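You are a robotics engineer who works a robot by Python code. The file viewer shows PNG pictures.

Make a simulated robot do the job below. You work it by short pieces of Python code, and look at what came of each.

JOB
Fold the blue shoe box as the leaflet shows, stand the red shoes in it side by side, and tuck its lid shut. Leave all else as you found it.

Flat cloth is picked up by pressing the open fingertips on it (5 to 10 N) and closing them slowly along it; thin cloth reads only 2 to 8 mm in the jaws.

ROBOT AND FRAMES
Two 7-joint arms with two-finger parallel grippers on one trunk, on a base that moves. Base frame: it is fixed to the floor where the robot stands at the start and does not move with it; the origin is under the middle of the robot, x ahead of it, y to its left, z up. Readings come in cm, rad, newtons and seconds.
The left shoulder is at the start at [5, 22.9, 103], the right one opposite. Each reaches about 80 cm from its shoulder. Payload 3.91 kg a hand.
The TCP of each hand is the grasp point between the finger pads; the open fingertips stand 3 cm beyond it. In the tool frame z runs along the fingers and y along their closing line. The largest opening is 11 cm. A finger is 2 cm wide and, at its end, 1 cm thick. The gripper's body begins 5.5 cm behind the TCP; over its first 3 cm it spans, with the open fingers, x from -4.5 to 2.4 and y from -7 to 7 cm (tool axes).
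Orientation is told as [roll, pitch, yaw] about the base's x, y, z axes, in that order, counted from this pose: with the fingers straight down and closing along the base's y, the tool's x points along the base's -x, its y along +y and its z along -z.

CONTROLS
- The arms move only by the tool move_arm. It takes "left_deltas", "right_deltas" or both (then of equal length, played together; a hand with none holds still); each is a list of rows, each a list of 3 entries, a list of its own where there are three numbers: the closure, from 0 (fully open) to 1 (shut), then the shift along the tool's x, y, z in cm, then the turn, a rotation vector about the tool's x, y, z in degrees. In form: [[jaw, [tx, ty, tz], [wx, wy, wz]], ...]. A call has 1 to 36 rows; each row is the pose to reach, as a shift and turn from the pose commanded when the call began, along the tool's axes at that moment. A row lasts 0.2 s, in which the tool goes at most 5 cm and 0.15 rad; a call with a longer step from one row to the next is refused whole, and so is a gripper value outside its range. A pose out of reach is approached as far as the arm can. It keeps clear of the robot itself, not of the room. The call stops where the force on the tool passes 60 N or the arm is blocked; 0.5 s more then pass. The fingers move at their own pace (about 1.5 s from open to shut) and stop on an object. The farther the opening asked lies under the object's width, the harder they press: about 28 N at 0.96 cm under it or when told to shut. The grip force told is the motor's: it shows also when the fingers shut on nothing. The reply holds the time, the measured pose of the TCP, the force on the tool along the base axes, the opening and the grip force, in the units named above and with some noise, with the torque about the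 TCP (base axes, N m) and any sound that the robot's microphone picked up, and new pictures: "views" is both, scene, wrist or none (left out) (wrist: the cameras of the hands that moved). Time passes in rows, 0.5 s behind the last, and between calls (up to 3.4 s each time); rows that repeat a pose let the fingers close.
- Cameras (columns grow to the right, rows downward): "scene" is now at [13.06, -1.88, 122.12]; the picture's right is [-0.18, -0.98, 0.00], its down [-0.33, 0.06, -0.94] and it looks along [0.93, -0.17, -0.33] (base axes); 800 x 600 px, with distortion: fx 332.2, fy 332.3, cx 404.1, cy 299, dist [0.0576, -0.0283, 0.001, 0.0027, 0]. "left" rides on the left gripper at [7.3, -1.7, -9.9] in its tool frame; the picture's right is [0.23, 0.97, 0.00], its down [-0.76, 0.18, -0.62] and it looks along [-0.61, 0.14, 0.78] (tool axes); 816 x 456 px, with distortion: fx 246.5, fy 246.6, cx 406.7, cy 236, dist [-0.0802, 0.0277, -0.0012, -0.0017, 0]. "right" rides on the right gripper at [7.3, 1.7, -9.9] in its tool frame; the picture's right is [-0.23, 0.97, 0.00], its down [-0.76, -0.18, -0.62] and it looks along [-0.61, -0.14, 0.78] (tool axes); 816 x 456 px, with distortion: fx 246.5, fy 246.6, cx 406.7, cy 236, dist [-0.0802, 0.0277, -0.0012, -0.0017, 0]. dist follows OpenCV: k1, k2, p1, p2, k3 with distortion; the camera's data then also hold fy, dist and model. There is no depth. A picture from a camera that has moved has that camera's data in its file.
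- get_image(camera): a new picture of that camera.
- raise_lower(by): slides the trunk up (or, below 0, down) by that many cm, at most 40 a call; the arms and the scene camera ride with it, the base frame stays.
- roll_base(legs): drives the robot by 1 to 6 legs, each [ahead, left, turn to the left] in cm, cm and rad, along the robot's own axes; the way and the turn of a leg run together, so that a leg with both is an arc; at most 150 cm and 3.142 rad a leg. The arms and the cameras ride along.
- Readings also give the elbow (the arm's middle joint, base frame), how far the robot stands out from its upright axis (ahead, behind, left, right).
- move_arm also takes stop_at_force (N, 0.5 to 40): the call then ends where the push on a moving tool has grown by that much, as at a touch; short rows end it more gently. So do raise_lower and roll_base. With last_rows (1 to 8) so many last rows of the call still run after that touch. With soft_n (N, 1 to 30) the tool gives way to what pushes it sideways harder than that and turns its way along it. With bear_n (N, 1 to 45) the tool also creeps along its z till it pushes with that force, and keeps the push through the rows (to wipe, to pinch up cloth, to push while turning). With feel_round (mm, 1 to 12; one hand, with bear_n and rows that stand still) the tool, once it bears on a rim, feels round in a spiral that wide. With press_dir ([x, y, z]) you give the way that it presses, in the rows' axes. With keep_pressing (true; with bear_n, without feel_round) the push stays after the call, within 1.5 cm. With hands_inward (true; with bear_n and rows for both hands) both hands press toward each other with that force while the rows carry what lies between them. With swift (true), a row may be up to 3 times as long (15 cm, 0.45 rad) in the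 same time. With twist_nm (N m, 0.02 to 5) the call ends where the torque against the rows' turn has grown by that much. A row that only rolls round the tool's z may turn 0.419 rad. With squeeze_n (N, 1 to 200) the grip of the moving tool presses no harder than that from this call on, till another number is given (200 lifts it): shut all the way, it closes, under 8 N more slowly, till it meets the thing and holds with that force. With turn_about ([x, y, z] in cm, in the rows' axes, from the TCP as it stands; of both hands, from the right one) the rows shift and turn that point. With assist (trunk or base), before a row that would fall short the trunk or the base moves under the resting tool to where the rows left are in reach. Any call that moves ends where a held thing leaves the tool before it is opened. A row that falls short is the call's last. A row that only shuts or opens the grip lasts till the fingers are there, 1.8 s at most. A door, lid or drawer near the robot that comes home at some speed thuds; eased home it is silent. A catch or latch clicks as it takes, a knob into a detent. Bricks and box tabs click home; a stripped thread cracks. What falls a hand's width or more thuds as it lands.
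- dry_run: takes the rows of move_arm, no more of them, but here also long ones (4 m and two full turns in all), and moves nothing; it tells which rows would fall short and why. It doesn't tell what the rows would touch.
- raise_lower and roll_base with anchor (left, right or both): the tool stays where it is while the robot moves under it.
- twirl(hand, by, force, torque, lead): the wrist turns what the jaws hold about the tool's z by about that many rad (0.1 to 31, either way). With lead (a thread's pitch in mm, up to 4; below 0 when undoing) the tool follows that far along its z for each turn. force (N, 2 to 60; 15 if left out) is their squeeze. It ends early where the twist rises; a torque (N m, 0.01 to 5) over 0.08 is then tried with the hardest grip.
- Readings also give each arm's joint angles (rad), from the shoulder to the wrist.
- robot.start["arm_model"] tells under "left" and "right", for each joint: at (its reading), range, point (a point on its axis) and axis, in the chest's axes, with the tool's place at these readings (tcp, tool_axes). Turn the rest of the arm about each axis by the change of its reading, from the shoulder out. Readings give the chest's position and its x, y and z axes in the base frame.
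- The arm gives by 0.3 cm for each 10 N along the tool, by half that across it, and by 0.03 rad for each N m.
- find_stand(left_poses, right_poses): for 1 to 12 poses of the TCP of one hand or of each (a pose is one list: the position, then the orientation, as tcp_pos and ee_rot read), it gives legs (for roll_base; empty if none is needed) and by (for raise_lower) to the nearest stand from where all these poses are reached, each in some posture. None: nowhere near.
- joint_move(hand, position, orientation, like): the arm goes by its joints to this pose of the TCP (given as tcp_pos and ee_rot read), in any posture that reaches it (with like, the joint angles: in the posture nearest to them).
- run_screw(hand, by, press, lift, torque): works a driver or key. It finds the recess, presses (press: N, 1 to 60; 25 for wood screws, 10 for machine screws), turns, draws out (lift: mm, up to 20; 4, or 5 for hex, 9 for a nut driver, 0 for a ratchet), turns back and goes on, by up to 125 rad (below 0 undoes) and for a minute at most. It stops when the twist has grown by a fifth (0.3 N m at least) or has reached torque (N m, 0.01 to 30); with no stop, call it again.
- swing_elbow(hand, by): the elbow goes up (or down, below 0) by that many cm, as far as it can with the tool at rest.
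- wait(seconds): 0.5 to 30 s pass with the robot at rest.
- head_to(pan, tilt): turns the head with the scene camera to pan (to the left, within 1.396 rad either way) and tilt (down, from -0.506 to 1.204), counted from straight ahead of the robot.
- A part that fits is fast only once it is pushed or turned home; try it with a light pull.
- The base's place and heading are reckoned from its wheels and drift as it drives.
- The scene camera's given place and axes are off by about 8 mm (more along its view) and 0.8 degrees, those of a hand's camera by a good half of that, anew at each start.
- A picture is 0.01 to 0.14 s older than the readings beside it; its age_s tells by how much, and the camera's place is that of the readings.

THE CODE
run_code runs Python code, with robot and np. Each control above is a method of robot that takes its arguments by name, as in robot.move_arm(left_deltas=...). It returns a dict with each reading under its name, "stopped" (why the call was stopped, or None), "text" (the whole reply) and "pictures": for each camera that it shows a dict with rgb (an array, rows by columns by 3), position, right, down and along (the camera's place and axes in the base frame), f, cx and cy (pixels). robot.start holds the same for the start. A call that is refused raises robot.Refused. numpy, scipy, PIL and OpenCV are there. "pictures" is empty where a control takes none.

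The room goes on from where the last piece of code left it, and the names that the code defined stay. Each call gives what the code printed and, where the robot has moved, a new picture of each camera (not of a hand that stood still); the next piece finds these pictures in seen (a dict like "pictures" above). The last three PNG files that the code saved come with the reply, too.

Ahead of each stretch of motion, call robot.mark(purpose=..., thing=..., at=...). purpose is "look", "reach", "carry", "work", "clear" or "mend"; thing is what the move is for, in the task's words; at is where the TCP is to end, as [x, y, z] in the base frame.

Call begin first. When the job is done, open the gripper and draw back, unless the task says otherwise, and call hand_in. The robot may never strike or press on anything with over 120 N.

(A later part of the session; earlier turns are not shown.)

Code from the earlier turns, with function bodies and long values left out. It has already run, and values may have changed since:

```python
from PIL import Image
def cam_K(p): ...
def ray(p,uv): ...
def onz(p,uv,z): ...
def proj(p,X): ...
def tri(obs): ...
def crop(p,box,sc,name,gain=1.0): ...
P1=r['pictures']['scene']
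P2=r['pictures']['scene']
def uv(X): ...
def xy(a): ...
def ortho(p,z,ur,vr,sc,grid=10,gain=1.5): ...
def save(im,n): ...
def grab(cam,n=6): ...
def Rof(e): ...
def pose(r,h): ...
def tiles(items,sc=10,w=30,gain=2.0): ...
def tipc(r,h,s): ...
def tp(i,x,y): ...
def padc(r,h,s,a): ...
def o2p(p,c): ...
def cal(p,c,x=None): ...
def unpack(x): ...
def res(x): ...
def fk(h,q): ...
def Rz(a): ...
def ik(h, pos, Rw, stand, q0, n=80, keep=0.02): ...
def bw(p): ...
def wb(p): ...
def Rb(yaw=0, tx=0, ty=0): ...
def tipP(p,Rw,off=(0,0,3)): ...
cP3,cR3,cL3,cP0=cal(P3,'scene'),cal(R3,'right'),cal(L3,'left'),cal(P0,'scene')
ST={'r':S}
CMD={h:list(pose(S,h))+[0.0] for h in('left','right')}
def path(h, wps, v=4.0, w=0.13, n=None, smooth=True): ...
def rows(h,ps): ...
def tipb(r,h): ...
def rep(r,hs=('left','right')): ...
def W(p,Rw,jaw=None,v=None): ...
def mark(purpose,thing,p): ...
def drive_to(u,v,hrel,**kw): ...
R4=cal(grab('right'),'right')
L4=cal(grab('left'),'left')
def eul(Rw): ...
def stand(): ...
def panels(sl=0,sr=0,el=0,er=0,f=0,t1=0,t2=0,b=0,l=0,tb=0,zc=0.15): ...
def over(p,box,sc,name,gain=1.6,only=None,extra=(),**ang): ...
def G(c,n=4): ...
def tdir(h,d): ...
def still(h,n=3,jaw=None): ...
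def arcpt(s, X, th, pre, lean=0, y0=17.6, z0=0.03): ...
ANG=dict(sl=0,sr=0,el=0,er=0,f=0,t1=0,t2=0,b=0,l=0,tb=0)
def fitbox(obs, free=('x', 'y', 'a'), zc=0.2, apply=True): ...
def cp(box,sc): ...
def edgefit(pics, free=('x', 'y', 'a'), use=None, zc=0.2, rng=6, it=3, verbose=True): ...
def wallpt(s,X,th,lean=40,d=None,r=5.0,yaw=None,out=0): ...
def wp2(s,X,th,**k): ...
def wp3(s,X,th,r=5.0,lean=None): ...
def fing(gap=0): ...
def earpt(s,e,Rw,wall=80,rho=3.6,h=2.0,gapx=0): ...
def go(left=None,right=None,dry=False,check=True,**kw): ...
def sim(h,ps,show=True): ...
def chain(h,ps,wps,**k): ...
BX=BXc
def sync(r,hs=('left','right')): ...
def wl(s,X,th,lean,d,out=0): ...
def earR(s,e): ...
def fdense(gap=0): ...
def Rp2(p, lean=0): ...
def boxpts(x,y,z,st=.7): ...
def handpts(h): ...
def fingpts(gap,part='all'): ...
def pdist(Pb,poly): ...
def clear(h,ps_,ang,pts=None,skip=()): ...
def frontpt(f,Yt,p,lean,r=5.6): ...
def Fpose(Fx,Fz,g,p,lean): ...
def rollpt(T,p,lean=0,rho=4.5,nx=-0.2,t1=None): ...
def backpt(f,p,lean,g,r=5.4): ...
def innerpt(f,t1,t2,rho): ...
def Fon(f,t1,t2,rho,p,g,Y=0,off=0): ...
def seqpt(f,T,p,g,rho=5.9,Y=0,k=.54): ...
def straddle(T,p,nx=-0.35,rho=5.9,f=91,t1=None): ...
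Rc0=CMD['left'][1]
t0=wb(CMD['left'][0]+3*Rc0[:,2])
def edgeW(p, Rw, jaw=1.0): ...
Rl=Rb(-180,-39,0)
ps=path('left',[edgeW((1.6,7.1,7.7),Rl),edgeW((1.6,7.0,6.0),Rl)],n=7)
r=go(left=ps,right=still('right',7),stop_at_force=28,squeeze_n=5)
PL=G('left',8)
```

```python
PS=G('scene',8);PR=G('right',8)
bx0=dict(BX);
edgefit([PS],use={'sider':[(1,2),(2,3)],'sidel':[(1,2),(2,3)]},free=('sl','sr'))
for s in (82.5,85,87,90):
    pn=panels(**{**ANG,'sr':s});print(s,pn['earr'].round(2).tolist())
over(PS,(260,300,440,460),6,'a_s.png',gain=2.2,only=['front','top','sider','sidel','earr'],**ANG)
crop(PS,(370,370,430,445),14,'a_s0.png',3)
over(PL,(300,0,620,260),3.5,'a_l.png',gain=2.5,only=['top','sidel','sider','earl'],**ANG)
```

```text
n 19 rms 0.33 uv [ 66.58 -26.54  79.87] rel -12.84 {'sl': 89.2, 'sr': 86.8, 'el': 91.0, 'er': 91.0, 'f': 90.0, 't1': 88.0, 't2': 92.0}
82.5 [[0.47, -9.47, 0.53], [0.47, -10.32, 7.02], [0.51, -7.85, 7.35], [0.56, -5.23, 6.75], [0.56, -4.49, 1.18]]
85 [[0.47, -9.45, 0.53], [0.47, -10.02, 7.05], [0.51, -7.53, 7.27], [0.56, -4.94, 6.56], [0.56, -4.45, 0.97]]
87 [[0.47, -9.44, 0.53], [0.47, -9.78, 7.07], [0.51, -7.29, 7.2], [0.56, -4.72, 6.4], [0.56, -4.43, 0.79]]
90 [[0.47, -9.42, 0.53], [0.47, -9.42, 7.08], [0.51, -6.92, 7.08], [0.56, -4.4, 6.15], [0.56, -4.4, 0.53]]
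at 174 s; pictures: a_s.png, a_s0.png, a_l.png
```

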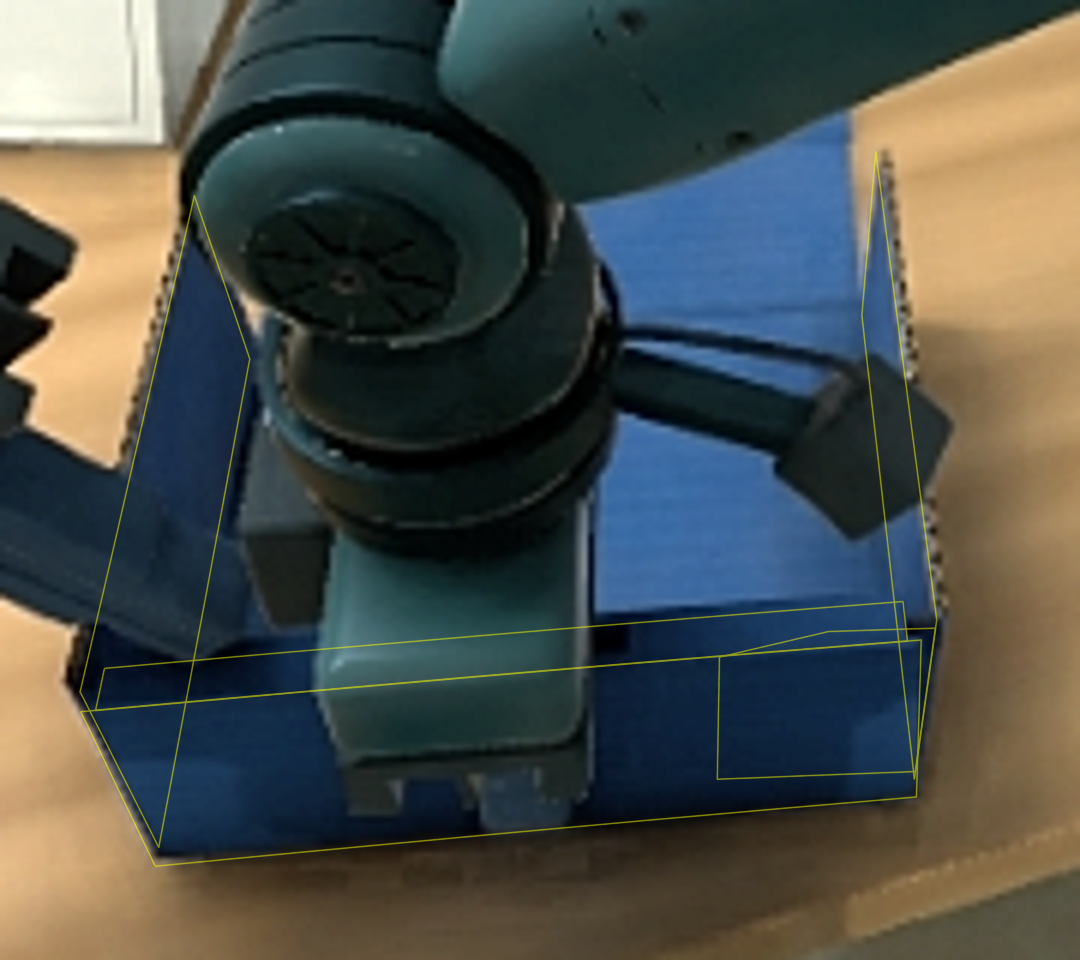

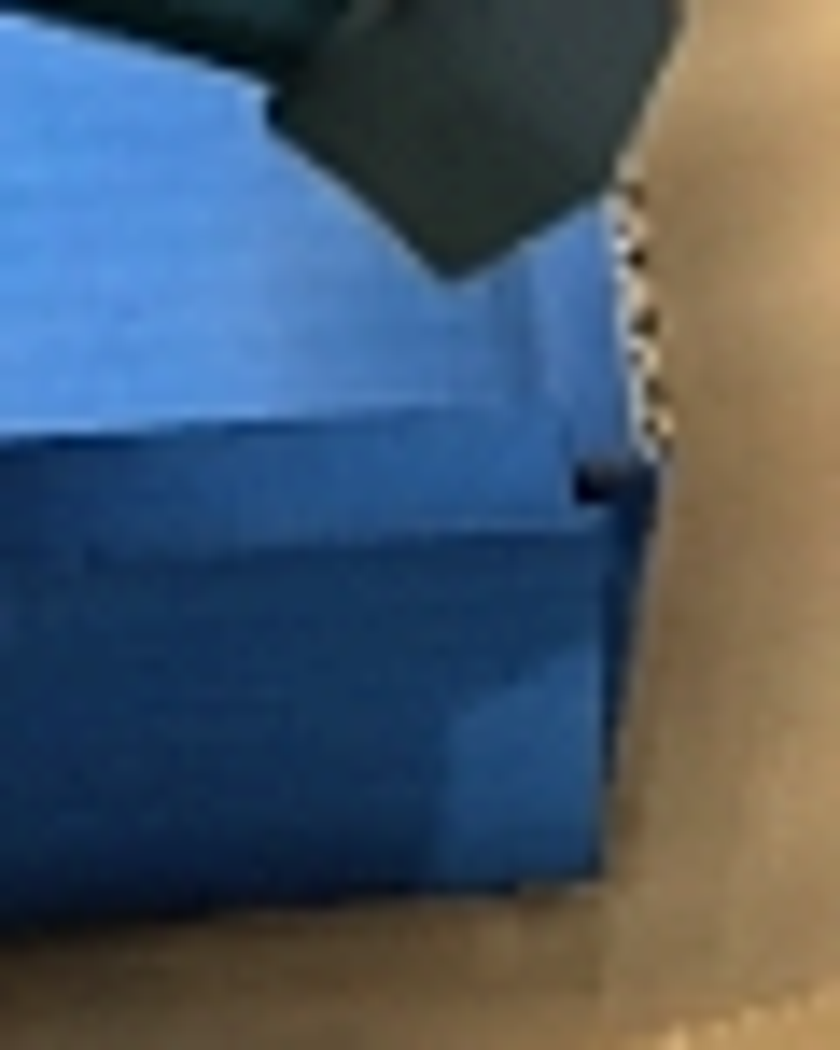

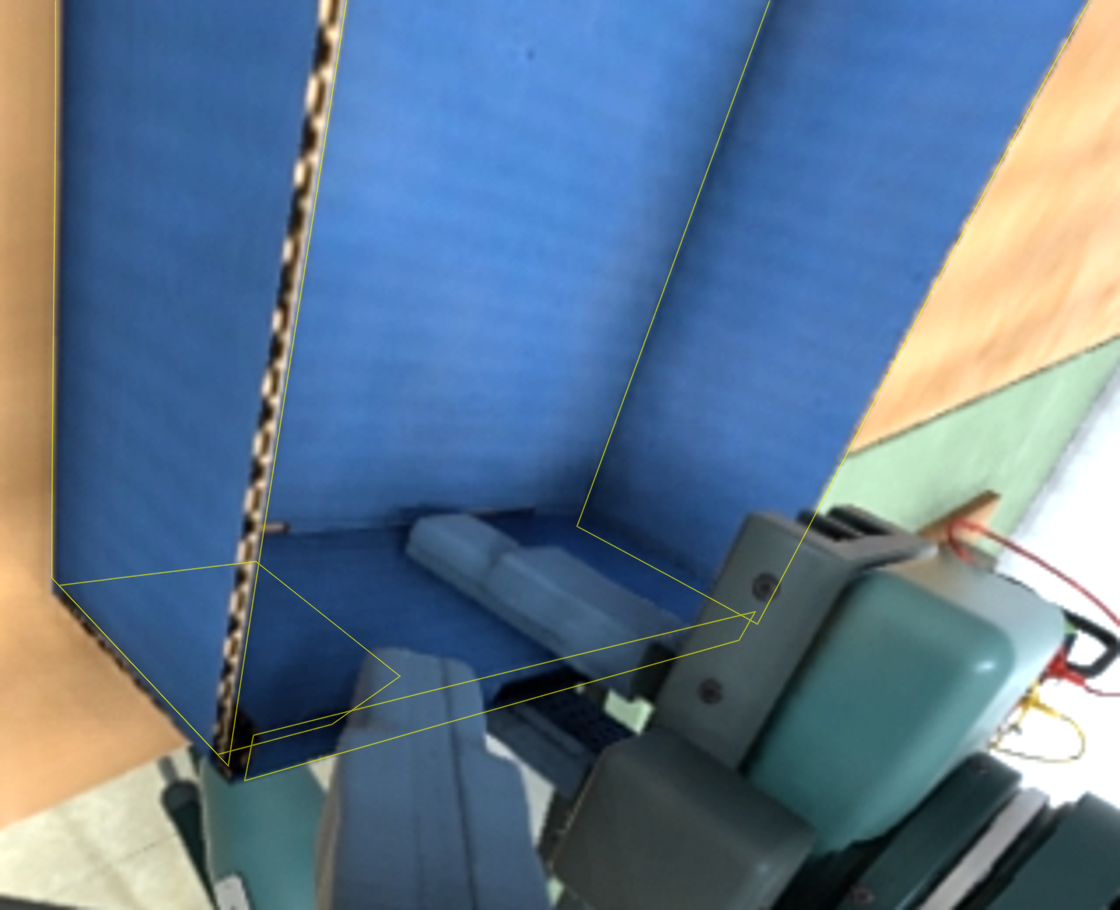

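```python
def wallang(p,side,rng=np.arange(76,98,.25),xs=np.linspace(2,15,60)):
    from scipy.ndimage import map_coordinates
    im=p['rgb'].astype(float);bl=(im[...,2]-im[...,0])/(im.sum(2)/3+8);g=im.sum(2)/3
    out=[]
    for a in rng:
        X=bw(np.array([[x,side*(9.42+7.28*np.cos(np.radians(a))),.15+7.28*np.sin(np.radians(a))] for x in xs]));q=proj(p,X)
        ok=(q[:,0]>2)&(q[:,0]<im.shape[1]-2)&(q[:,1]>2)&(q[:,1]<im.shape[0]-2)
        v_=map_coordinates(g,[q[ok,1],q[ok,0]],order=1);b_=map_coordinates(bl,[q[ok,1],q[ok,0]],order=1)
        out.append((a,np.abs(np.diff(v_)).mean() if ok.sum()>5 else 0,np.median(b_) if ok.sum()>5 else 0))
    o=np.array(out);w_=np.maximum(o[:,1]-.6*o[:,1].max(),0);return round(float((o[:,0]*w_).sum()/w_.sum()),1)
print('scene L',wallang(PS,1,xs=np.linspace(7,14,40)),'R',wallang(PS,-1,xs=np.linspace(10,15.5,30)),wallang(PS,-1,xs=np.linspace(.8,3.5,15)))
print('left cam L',wallang(PL,1,xs=np.linspace(1,10,60)))
ANG.update(sl=87.5,sr=84)
over(PR,(0,0,450,330),2.5,'a_r.png',gain=2.4,only=['top','slot','sider','base'],**ANG)
over(PS,(370,310,430,445),8,'a_s.png',gain=2.4,only=['top','front','sider'],**ANG)
```

```text
scene L 86.6 R 84.3 85.0
left cam L 87.3
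at 174 s; pictures: a_r.png, a_s.png
```

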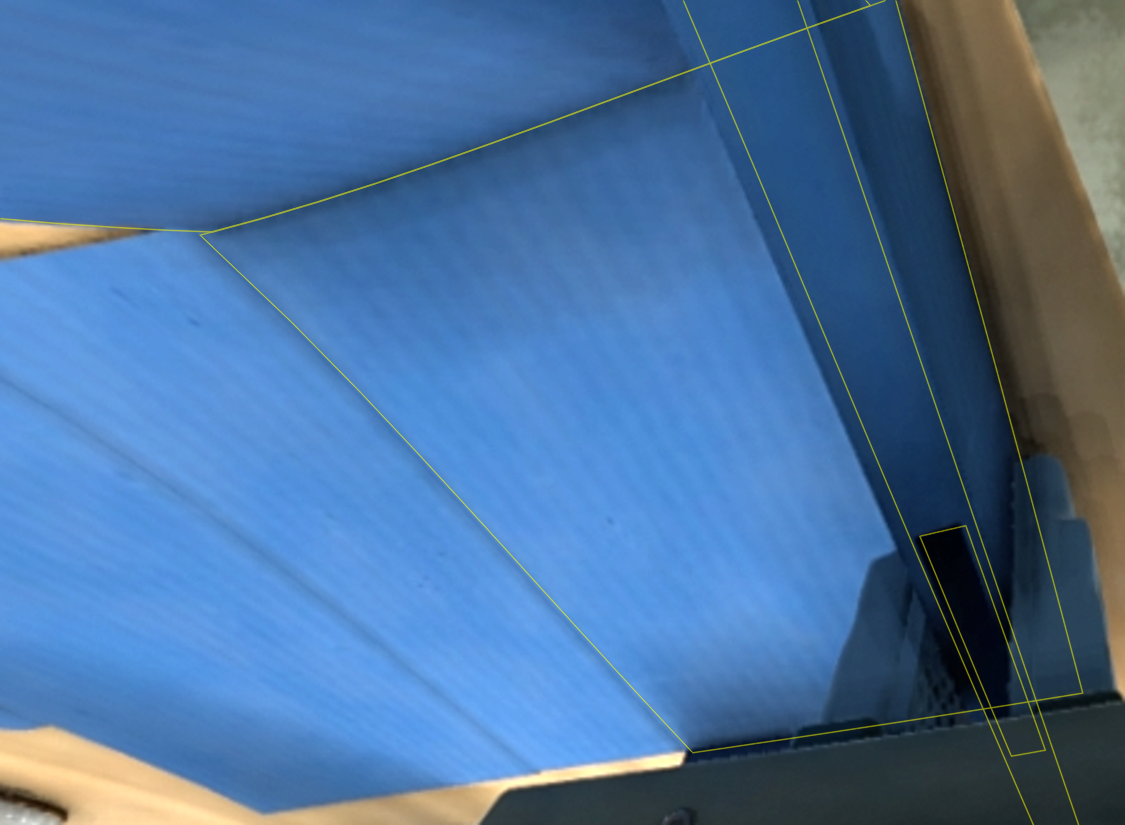

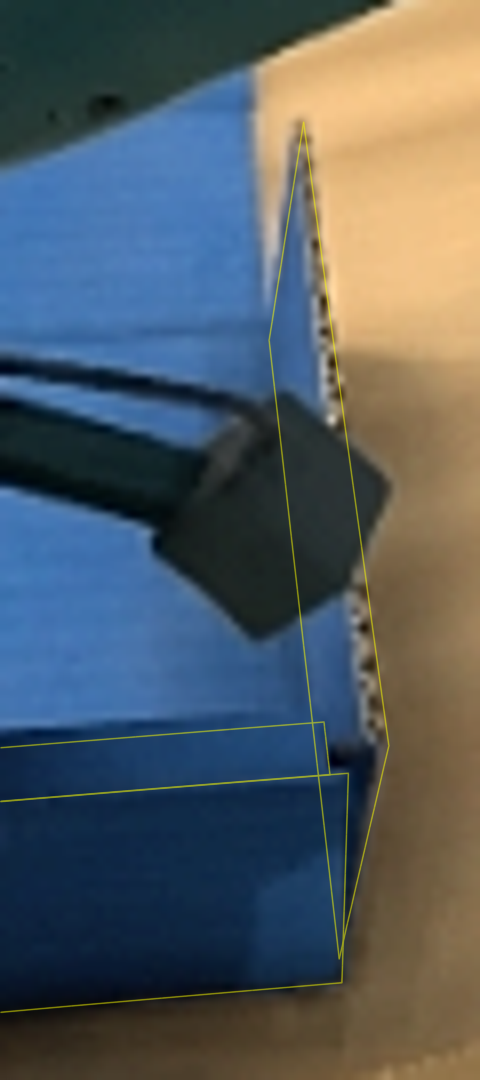

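```python
e0=wb(CMD['left'][0]+CMD['left'][1]@np.array([0,-np.sign(Rl[2,1]),3]));print(e0)
ps=path('left',[edgeW((1.45,7.0,e0[2]-2.1),Rl)],n=7)
ps+=[ps[-1]]*2
mark('work','top of the inner wall of the blue shoe box',edgeW((1.6,7.1,7.4),Rl)[0])
r=go(left=ps,stop_at_force=40)
print(r['text'])
PL=G('left',8);PS=G('scene',8)
print('scene L',wallang(PS,1,xs=np.linspace(7,14,40)),'R',wallang(PS,-1,xs=np.linspace(10,15.5,30)),wallang(PS,-1,xs=np.linspace(.8,3.5,15)),'left cam L',wallang(PL,1,xs=np.linspace(1,10,60)))
crop(PL,(350,120,480,220),9,'a_l0.png',3.0)
over(PL,(350,120,480,220),9,'a_l.png',gain=3,only=['top','base','inner','slotl','slotr'],**ANG)
```

```text
[1.734 7.004 7.533]
t 175.8 stopped: None ['left_mean force: [-2.7, 2.64, 42.16]', 'right_mean force: [1.9, 1.68, 1.28]', 'heard: click, click']
  left tip [1.84 6.28 7.99] F [-2.6  3.  41.9] gap 0.0 20.2 elb [ 59.  20. 105.] q [ 0.87  1.08 -1.1   2.05  1.66 -1.01 -2.32]
time: 175.8
left_tcp_pos: [71.69, 11.87, 90.15]
left_ee_rot: [0.702, 0.019, -2.937]
left_ft_force: [-3.2, 2.4, 41.9]
left_mean force: [-2.7, 2.64, 42.16]
left_moment: [-0.46, 0.14, -0.04]
left_finger_gap: 0.0
left_gripper_force: 20.2
left_joint angles: [0.871, 1.082, -1.098, 2.047, 1.665, -1.007, -2.318]
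left_elbow: [45.78, 42.99, 105.12]
right_tcp_pos: [72.24, 3.62, 85.21]
right_ee_rot: [0.002, -0.004, 1.77]
right_ft_force: [1.5, 2.3, 1.2]
right_mean force: [1.9, 1.68, 1.28]
right_moment: [-0.07, 0.04, -0.04]
right_finger_gap: 1.33
right_gripper_force: 6.6
right_joint angles: [1.756, -0.082, -2.128, 1.545, 1.812, -1.012, -0.133]
right_elbow: [72.2, -22.32, 119.33]
left joints allow a turn about the tool's z of: [0.698, -5.236]
trunk travel left (down, up): [-36.9, 13.4]
robot x, y, heading: [34.75, -8.04, 0.129]
stands out: [48.5, 29.5, 56.3, 29.5]
chest position: [34.57, -8.54, 114.89]
chest axes: [[0.9912, 0.1327, 0.0028], [-0.1327, 0.9912, 0.0005], [-0.0028, -0.0009, 1.0]]
head pan, tilt: [0.0, 0.719]
heard: click, click
scene L 87.3 R 84.5 85.4 left cam L 86.8
at 176 s; pictures: scene, left, a_l0.png, a_l.png
```

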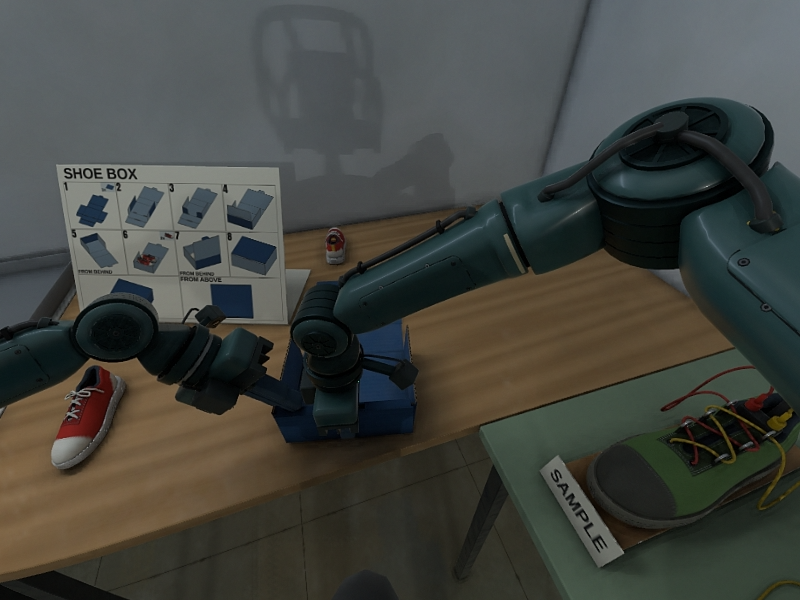

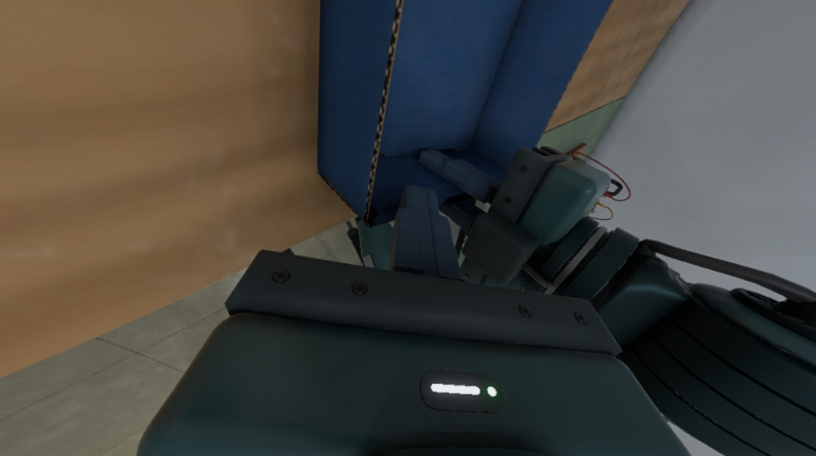

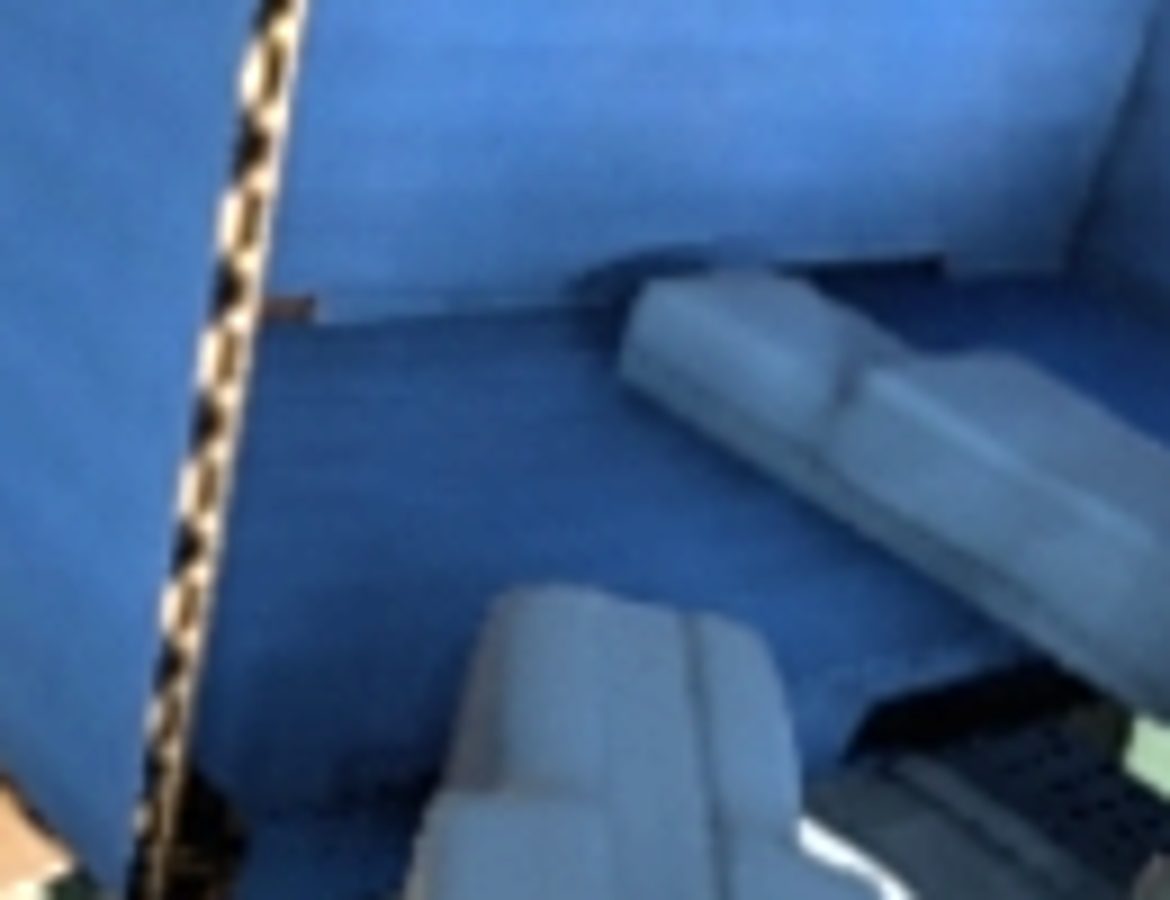

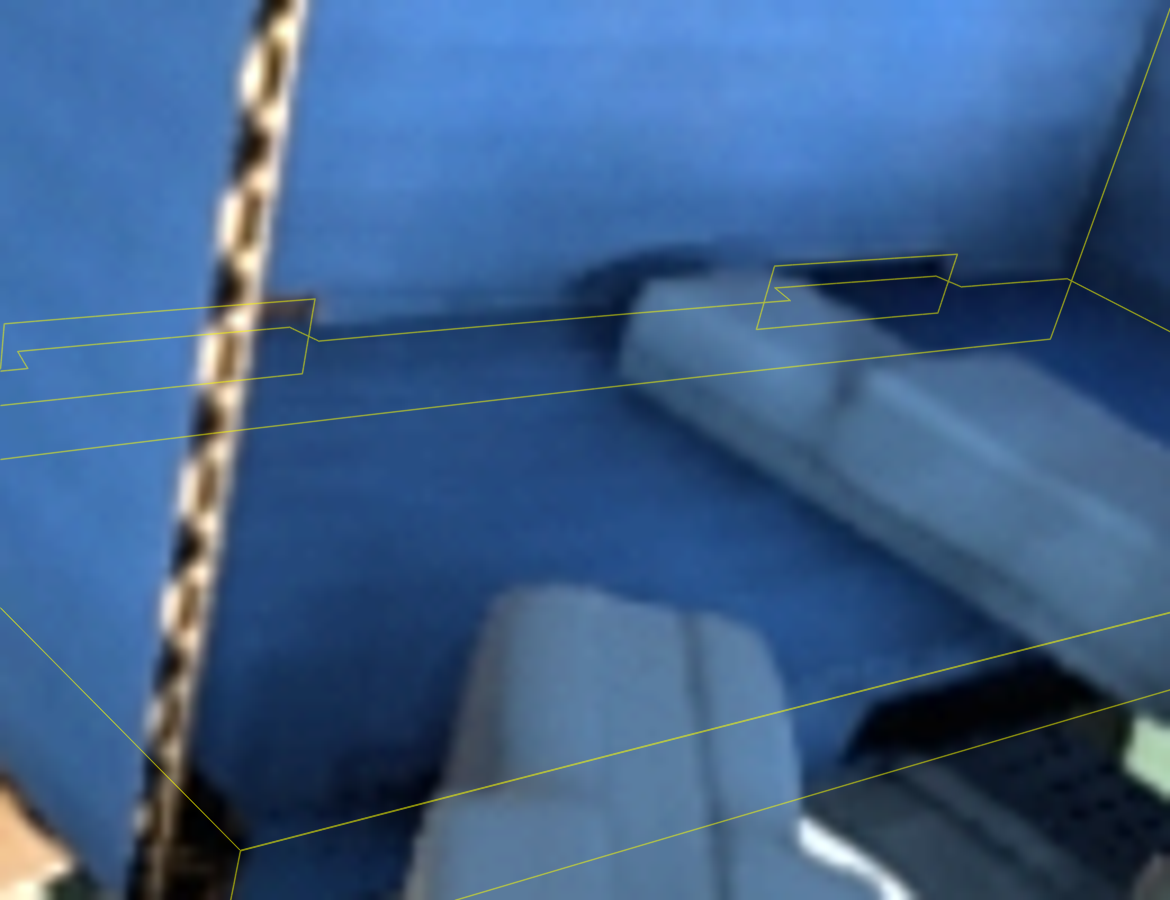

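```python
pics={k:v for k,v in globals().items() if isinstance(v,dict) and 'rgb' in v and 'position' in v}
for k,v in pics.items(): print(k,v['rgb'].shape[:2],uv(v['position']).round(1),np.round(v['along'],2))
crop(PS,(30,350,150,485),7,'a_s.png',1.8)
crop(PS,(310,215,360,275),12,'a_s0.png',1.8)
```

```text
P0 (600, 800) [ 11.1  -7.1 122.1] [ 0.93 -0.17 -0.33]
P1 (600, 800) [ 12.4   0.5 120. ] [ 0.7   0.48 -0.52]
L0 (456, 816) [ 40.9   0.5 105.6] [ 0.61  0.14 -0.78]
R0 (456, 816) [ 19.4 -28.5 106.2] [ 0.61 -0.14 -0.78]
P2 (600, 800) [  7.2  -5.7 115. ] [ 0.38 -0.14 -0.91]
P3 (600, 800) [ 26.  -19.3 130.5] [ 0.7   0.27 -0.66]
R3 (456, 816) [ 42.  -38.3 118.1] [ 0.62  0.08 -0.78]
L3 (456, 816) [ 51.9  -3.4 117.7] [ 0.52  0.35 -0.78]
P (600, 800) [ 41.  -26.8 128.8] [ 0.75  0.09 -0.66]
cP3 (600, 800) [ 27.6 -20.2 129.1] [ 0.71  0.25 -0.66]
cR3 (456, 816) [ 42.2 -37.6 117.7] [ 0.62  0.07 -0.78]
cL3 (456, 816) [ 51.6  -4.1 118.3] [ 0.52  0.35 -0.78]
cP0 (600, 800) [ 12.4  -9.  121.4] [ 0.92 -0.19 -0.34]
P4 (600, 800) [ 41.1 -26.8 129.1] [ 0.75  0.09 -0.66]
R4 (456, 816) [ 51.3 -47.1 117.7] [ 0.62 -0.07 -0.78]
L4 (456, 816) [ 68.2 -16.5 118.3] [ 0.59  0.22 -0.78]
Lp (456, 816) [ 90.2 -20.2  93.8] [-0.57 -0.24 -0.79]
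Rp (456, 816) [ 63.2 -33.2  96.5] [ 0.17  0.66 -0.73]
PS (600, 800) [ 40.9 -26.8 128.9] [ 0.75  0.09 -0.66]
PR (456, 816) [ 63.2 -33.2  94.8] [ 0.03  0.63 -0.78]
PL (456, 816) [ 79.  -12.2  96.5] [-0.47 -0.72 -0.52]
at 176 s; pictures: a_s.png, a_s0.png
```

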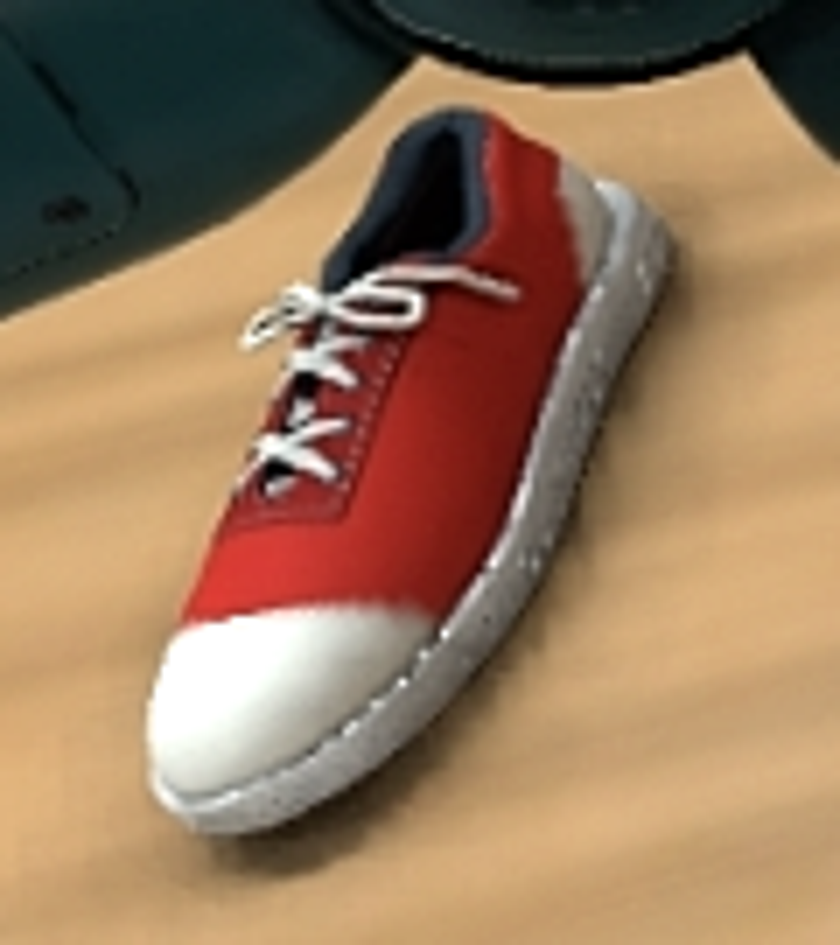

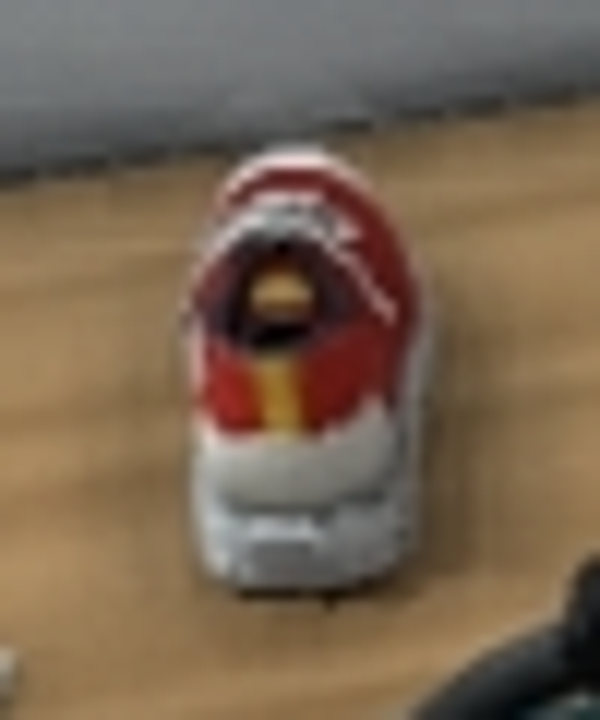

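```python
def around(p,X,r,size=560,gain=1.7):
    c=proj(p,X)[0];d=np.linalg.norm(X-p['position']);q=proj(p,X+r*np.array([[1,0,0],[-1,0,0],[0,1,0],[0,-1,0],[0,0,1],[0,0,-1.]]));h=int(np.abs(q-c).max())+2
    box=(int(c[0])-h,int(c[1])-h,int(c[0])+h,int(c[1])+h);sc=size/(2*h)
    im=Image.fromarray(np.clip(p['rgb']*float(gain),0,255).astype(np.uint8)).crop(box).resize((size,size),Image.BICUBIC)
    return np.array(im),box,sc
XS=xy([82,11.5,82.5])
VW={'PS':PS,'cP3':cP3,'cL3':cL3,'L4':L4,'P1':cal(P1,'scene'),'cP0':cP0}
AR={k:around(p,XS,9.5,500) for k,p in VW.items()}
ims=[a[0] for a in AR.values()]
save(np.vstack([np.hstack(ims[:3]),np.hstack(ims[3:])]),'a_s.png')
print({k:(a[1],round(a[2],2)) for k,a in AR.items()})
```

```text
{'PS': ((11, 346, 143, 478), 3.79), 'cP3': ((187, 263, 269, 345), 6.1), 'cL3': ((419, 209, 501, 291), 6.1), 'L4': ((527, 77, 669, 219), 3.52), 'P1': ((360, 238, 440, 318), 6.25), 'cP0': ((-19, 369, 117, 505), 3.68)}
at 176 s; pictures: a_s.png
```

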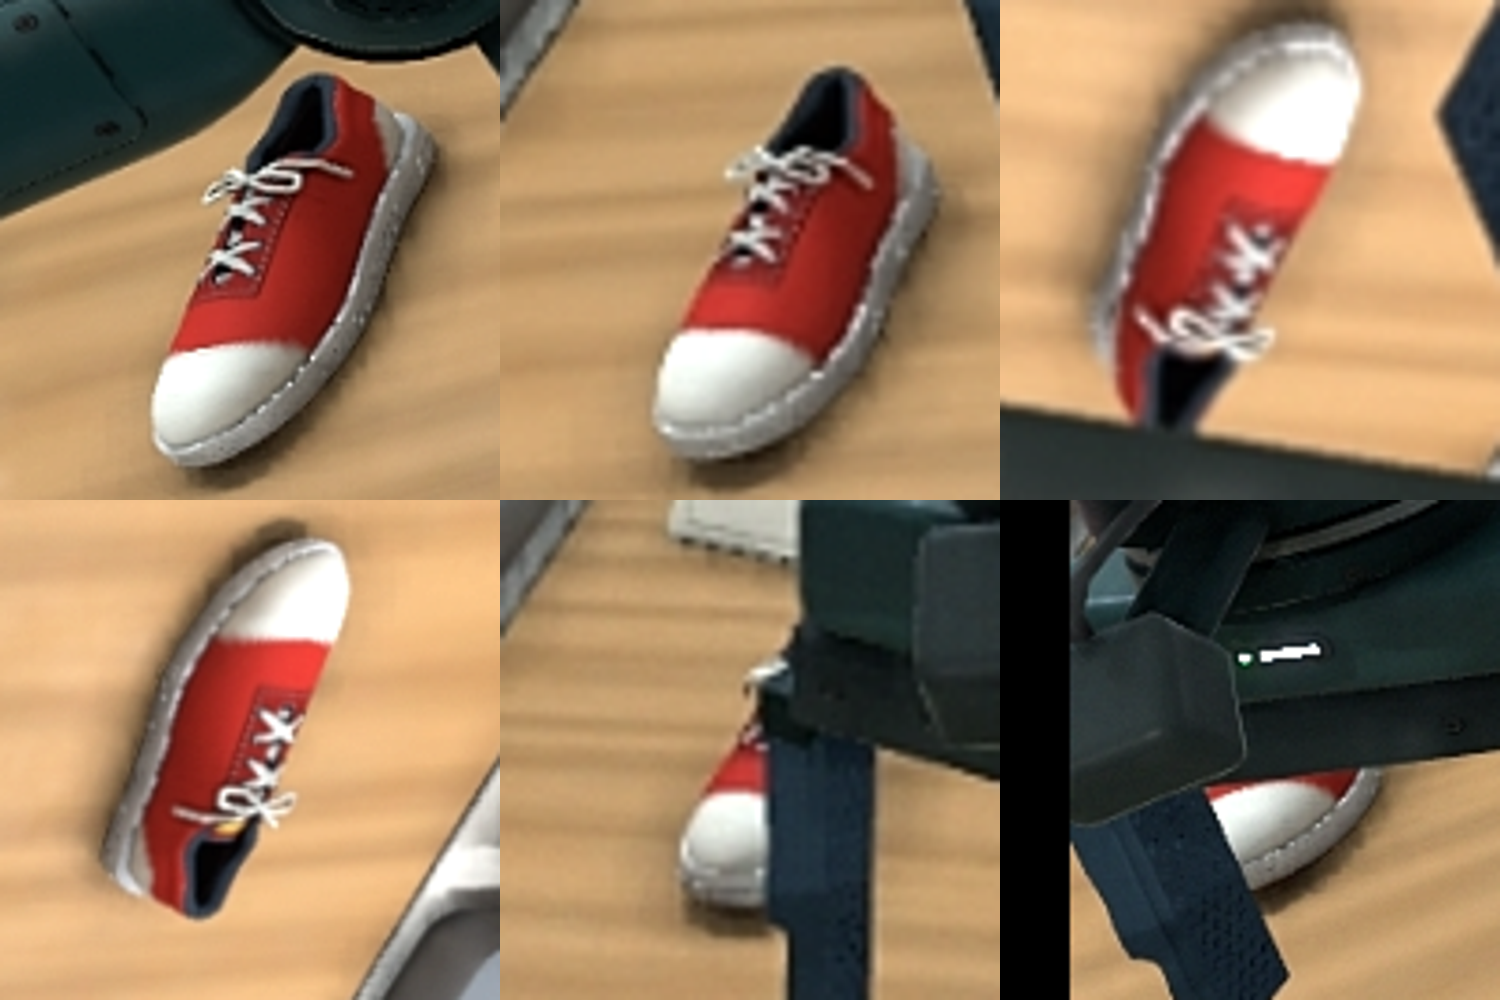

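```python
def T_(**o):
    X,e=tri([(VW[k],cp(AR[k][1],AR[k][2])(*q)) for k,q in o.items()]);return uv(X)-[0,0,79.87],np.round(e,2)
F_={'A':T_(PS=(232,257),cP3=(255,240),cL3=(247,252),L4=(280,230)),'knot':T_(PS=(247,180),cP3=(275,162),cL3=(218,337),L4=(252,303)),
'laceend':T_(PS=(350,174),cP3=(370,186),cL3=(138,312),L4=(175,310)),'collar':T_(PS=(322,75),cP3=(340,68),L4=(203,417)),
'capside':T_(PS=(308,352),cP3=(316,366),cL3=(208,115),L4=(215,137)),'toe':T_(PS=(168,450),cP3=(175,440),cL3=(328,35),L4=(325,45))}
for k,v in F_.items(): print(k,v[0].round(2),v[1])
ims=[ortho(VW[k],79.87+z,(70,94),(3,20),28,grid=2,gain=1.7) for k,z in(('PS',1.2),('cP3',1.2),('L4',1.2))]
save(np.hstack(ims),'a_s.png')
```

```text
A [80.17 10.32  4.83] [0.08 0.12 0.15 0.2 ]
knot [82.85 10.02  5.82] [0.21 0.04 0.12 0.16]
laceend [83.81  7.92  3.95] [0.1  0.12 0.04 0.09]
collar [87.93  9.36  5.95] [0.16 0.08 0.23]
capside [77.51  8.73  1.56] [0.08 0.14 0.02 0.06]
toe [74.17 11.63  1.98] [0.38 0.1  0.42 0.2 ]
at 176 s; pictures: a_s.png
```

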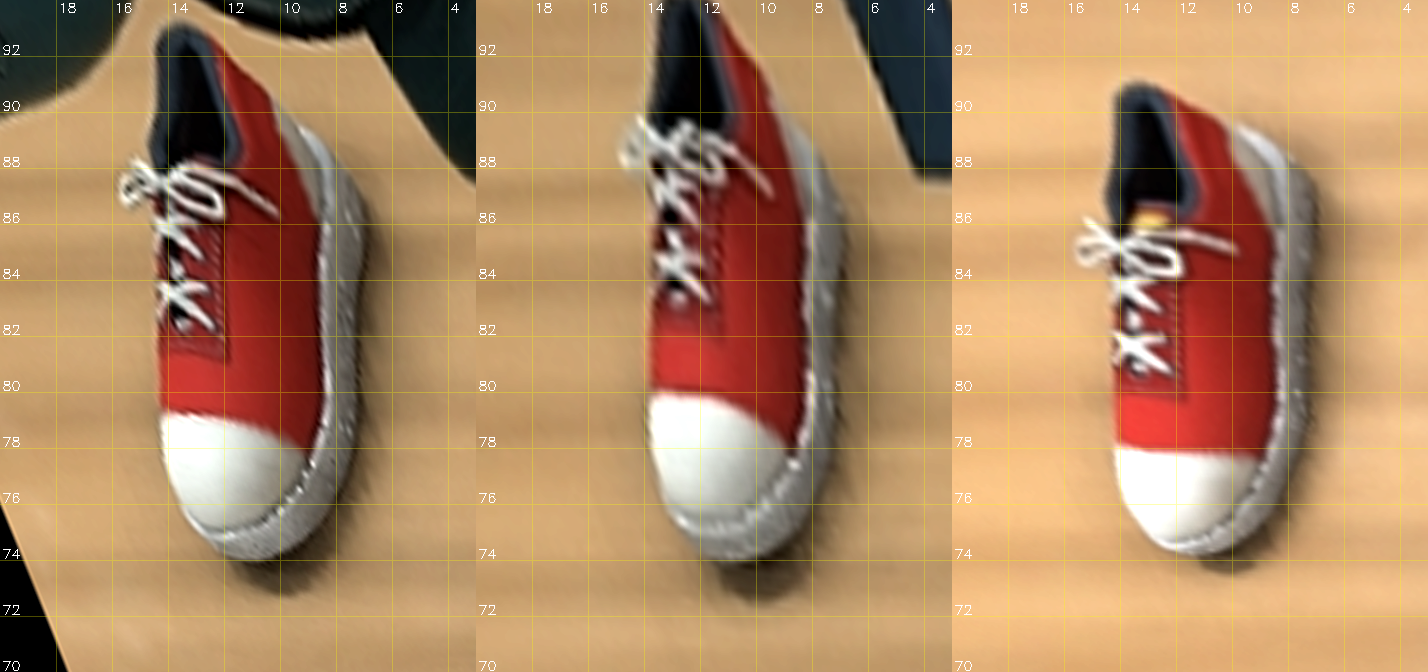

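```python
am=robot.start['arm_model']['right']
print(am if not isinstance(am,dict) else {k:v for k,v in am.items()})
XF=xy([120,-33,82.5])
VW={'PS':PS,'cP3':cP3,'R4':R4,'cR3':cR3,'PR':PR,'cP0':cP0}
AR={k:around(p,XF,9.5,500) for k,p in VW.items()}
ims=[a[0] for a in AR.values()]
save(np.vstack([np.hstack(ims[:3]),np.hstack(ims[3:])]),'a_s.png')
```

```text
{'at': [1.48248, 0.83898, -1.03149, 2.08637, -1.37864, 2.00992, -1.8675], 'range': [[-1.15192, 2.96706], [-0.40143, 2.56563], [-2.56563, 2.56563], [0.03491, 2.51327], [-2.86234, 2.86234], [-2.00713, 2.00713], [-3.00197, 3.00197]], 'point': [[5.0, -16.46, 0.0], [5.0, -22.9, 0.0], [11.19, -29.82, -0.55], [27.0, -44.81, -0.92], [31.37, -37.23, 3.51], [36.76, -19.57, 12.18], [36.76, -19.57, 6.68]], 'axis': [[0.0, -1.0, 0.0], [-0.0882, 0.0, -0.9961], [0.6657, -0.7439, -0.0589], [-0.3048, -0.3432, 0.8884], [0.2645, 0.8657, 0.4251], [-0.9563, 0.2923, -0.0002], [0.0002, -0.0001, -1.0]], 'slides': [False, False, False, False, False, False, False], 'tcp': [36.76, -19.58, -6.82], 'tool_axes': [[-1.0, -0.0001, -0.0002], [-0.0001, 1.0, -0.0001], [0.0002, -0.0001, -1.0]]}
at 176 s; pictures: a_s.png
```

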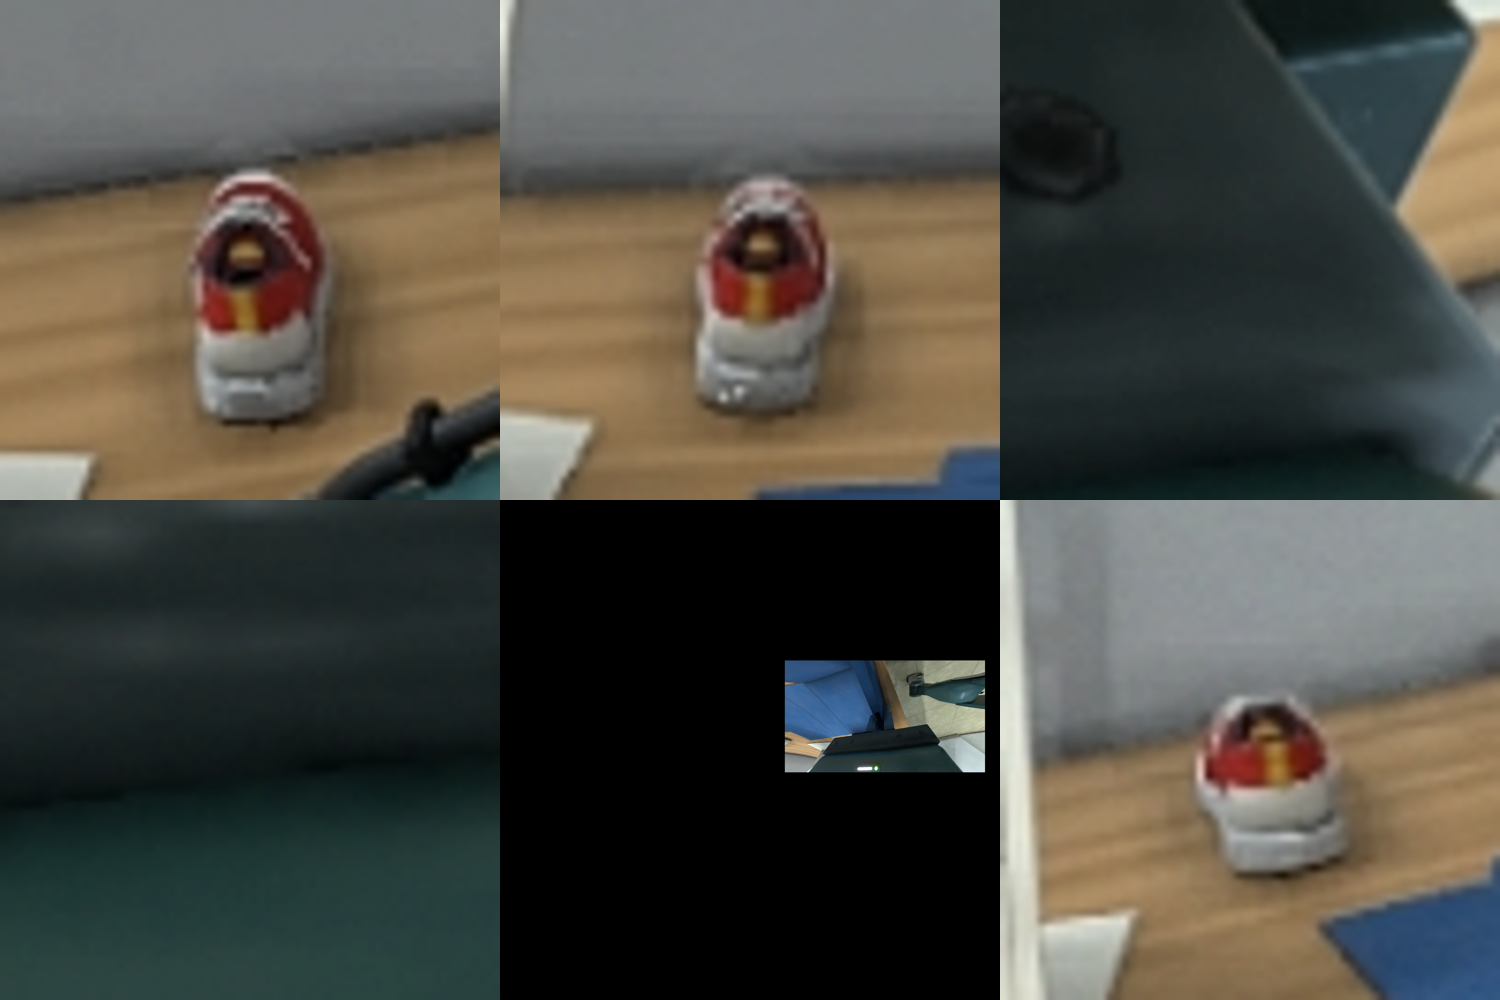

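```python
def Z_(k,q,z): return (uv(onz(VW[k],cp(AR[k][1],AR[k][2])(*q),79.87+z))[0]).round(2)
print('heel bottom',Z_('PS',(258,420),0),Z_('cP3',(257,410),0),Z_('cP0',(290,372),0))
print('collar rear top',Z_('PS',(243,286),5.9),Z_('cP3',(258,276),5.9),Z_('cP0',(275,245),5.9))
print('toe',Z_('PS',(252,172),2.6),Z_('cP3',(268,177),2.6))
print('tongue',T_(PS=(245,252),cP3=(262,243),cP0=(270,232)))
print('leaflet foot corner',Z_('PS',(97,456),0.1),Z_('cP3',(95,420),0.1))
# leaflet right edge
for q in [(287,323),(279,167)]: print(uv(PS['position']),uv(ray(PS,q)[0]))
q=ST['r']['right_joint angles'];t,Rm,P_,A_=fk('right',q);print(np.linalg.norm(P_[3]-P_[1]),np.linalg.norm(P_[5]-P_[3]),np.linalg.norm(t-P_[5]))
for q4 in (0.035,.2,.4,.6,.8):
    q=list(q);q[3]=q4;t,Rm,P_,A_=fk('right',q);print(q4,np.linalg.norm(P_[5]-P_[1]))
crop(cal(P1,'scene'),(150,100,800,600),1.6,'a_s.png',1.5)
crop(P2,(0,0,800,600),1.4,'a_s0.png',1.5)
crop(cP3,(0,0,800,600),1.4,'a_s1.png',1.5)
```

```text
heel bottom [112.85 -31.53  79.87] [112.77 -32.17  79.87] [112.86 -32.08  79.87]
collar rear top [112.69 -31.78  85.77] [112.13 -31.93  85.77] [111.77 -31.97  85.77]
toe [126.98 -33.9   82.47] [127.33 -34.31  82.47]
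tongue (array([115.74 , -32.519,   5.308]), array([0.29, 0.08, 0.32]))
leaflet foot corner [112.21 -25.52  79.97] [112.39 -25.9   79.97]
[ 40.876 -26.768 128.887] [ 0.735  0.109 -0.67 ]
[ 40.876 -26.768 128.887] [ 0.948  0.037 -0.317]
31.062907677605327 30.066088297337355 19.00000331219706
0.035 61.05790033938369
0.2 61.09313484484096
0.4 60.57902607998366
0.6 59.45979904237523
0.8 57.746646375676704
at 176 s; pictures: a_s.png, a_s0.png, a_s1.png
```

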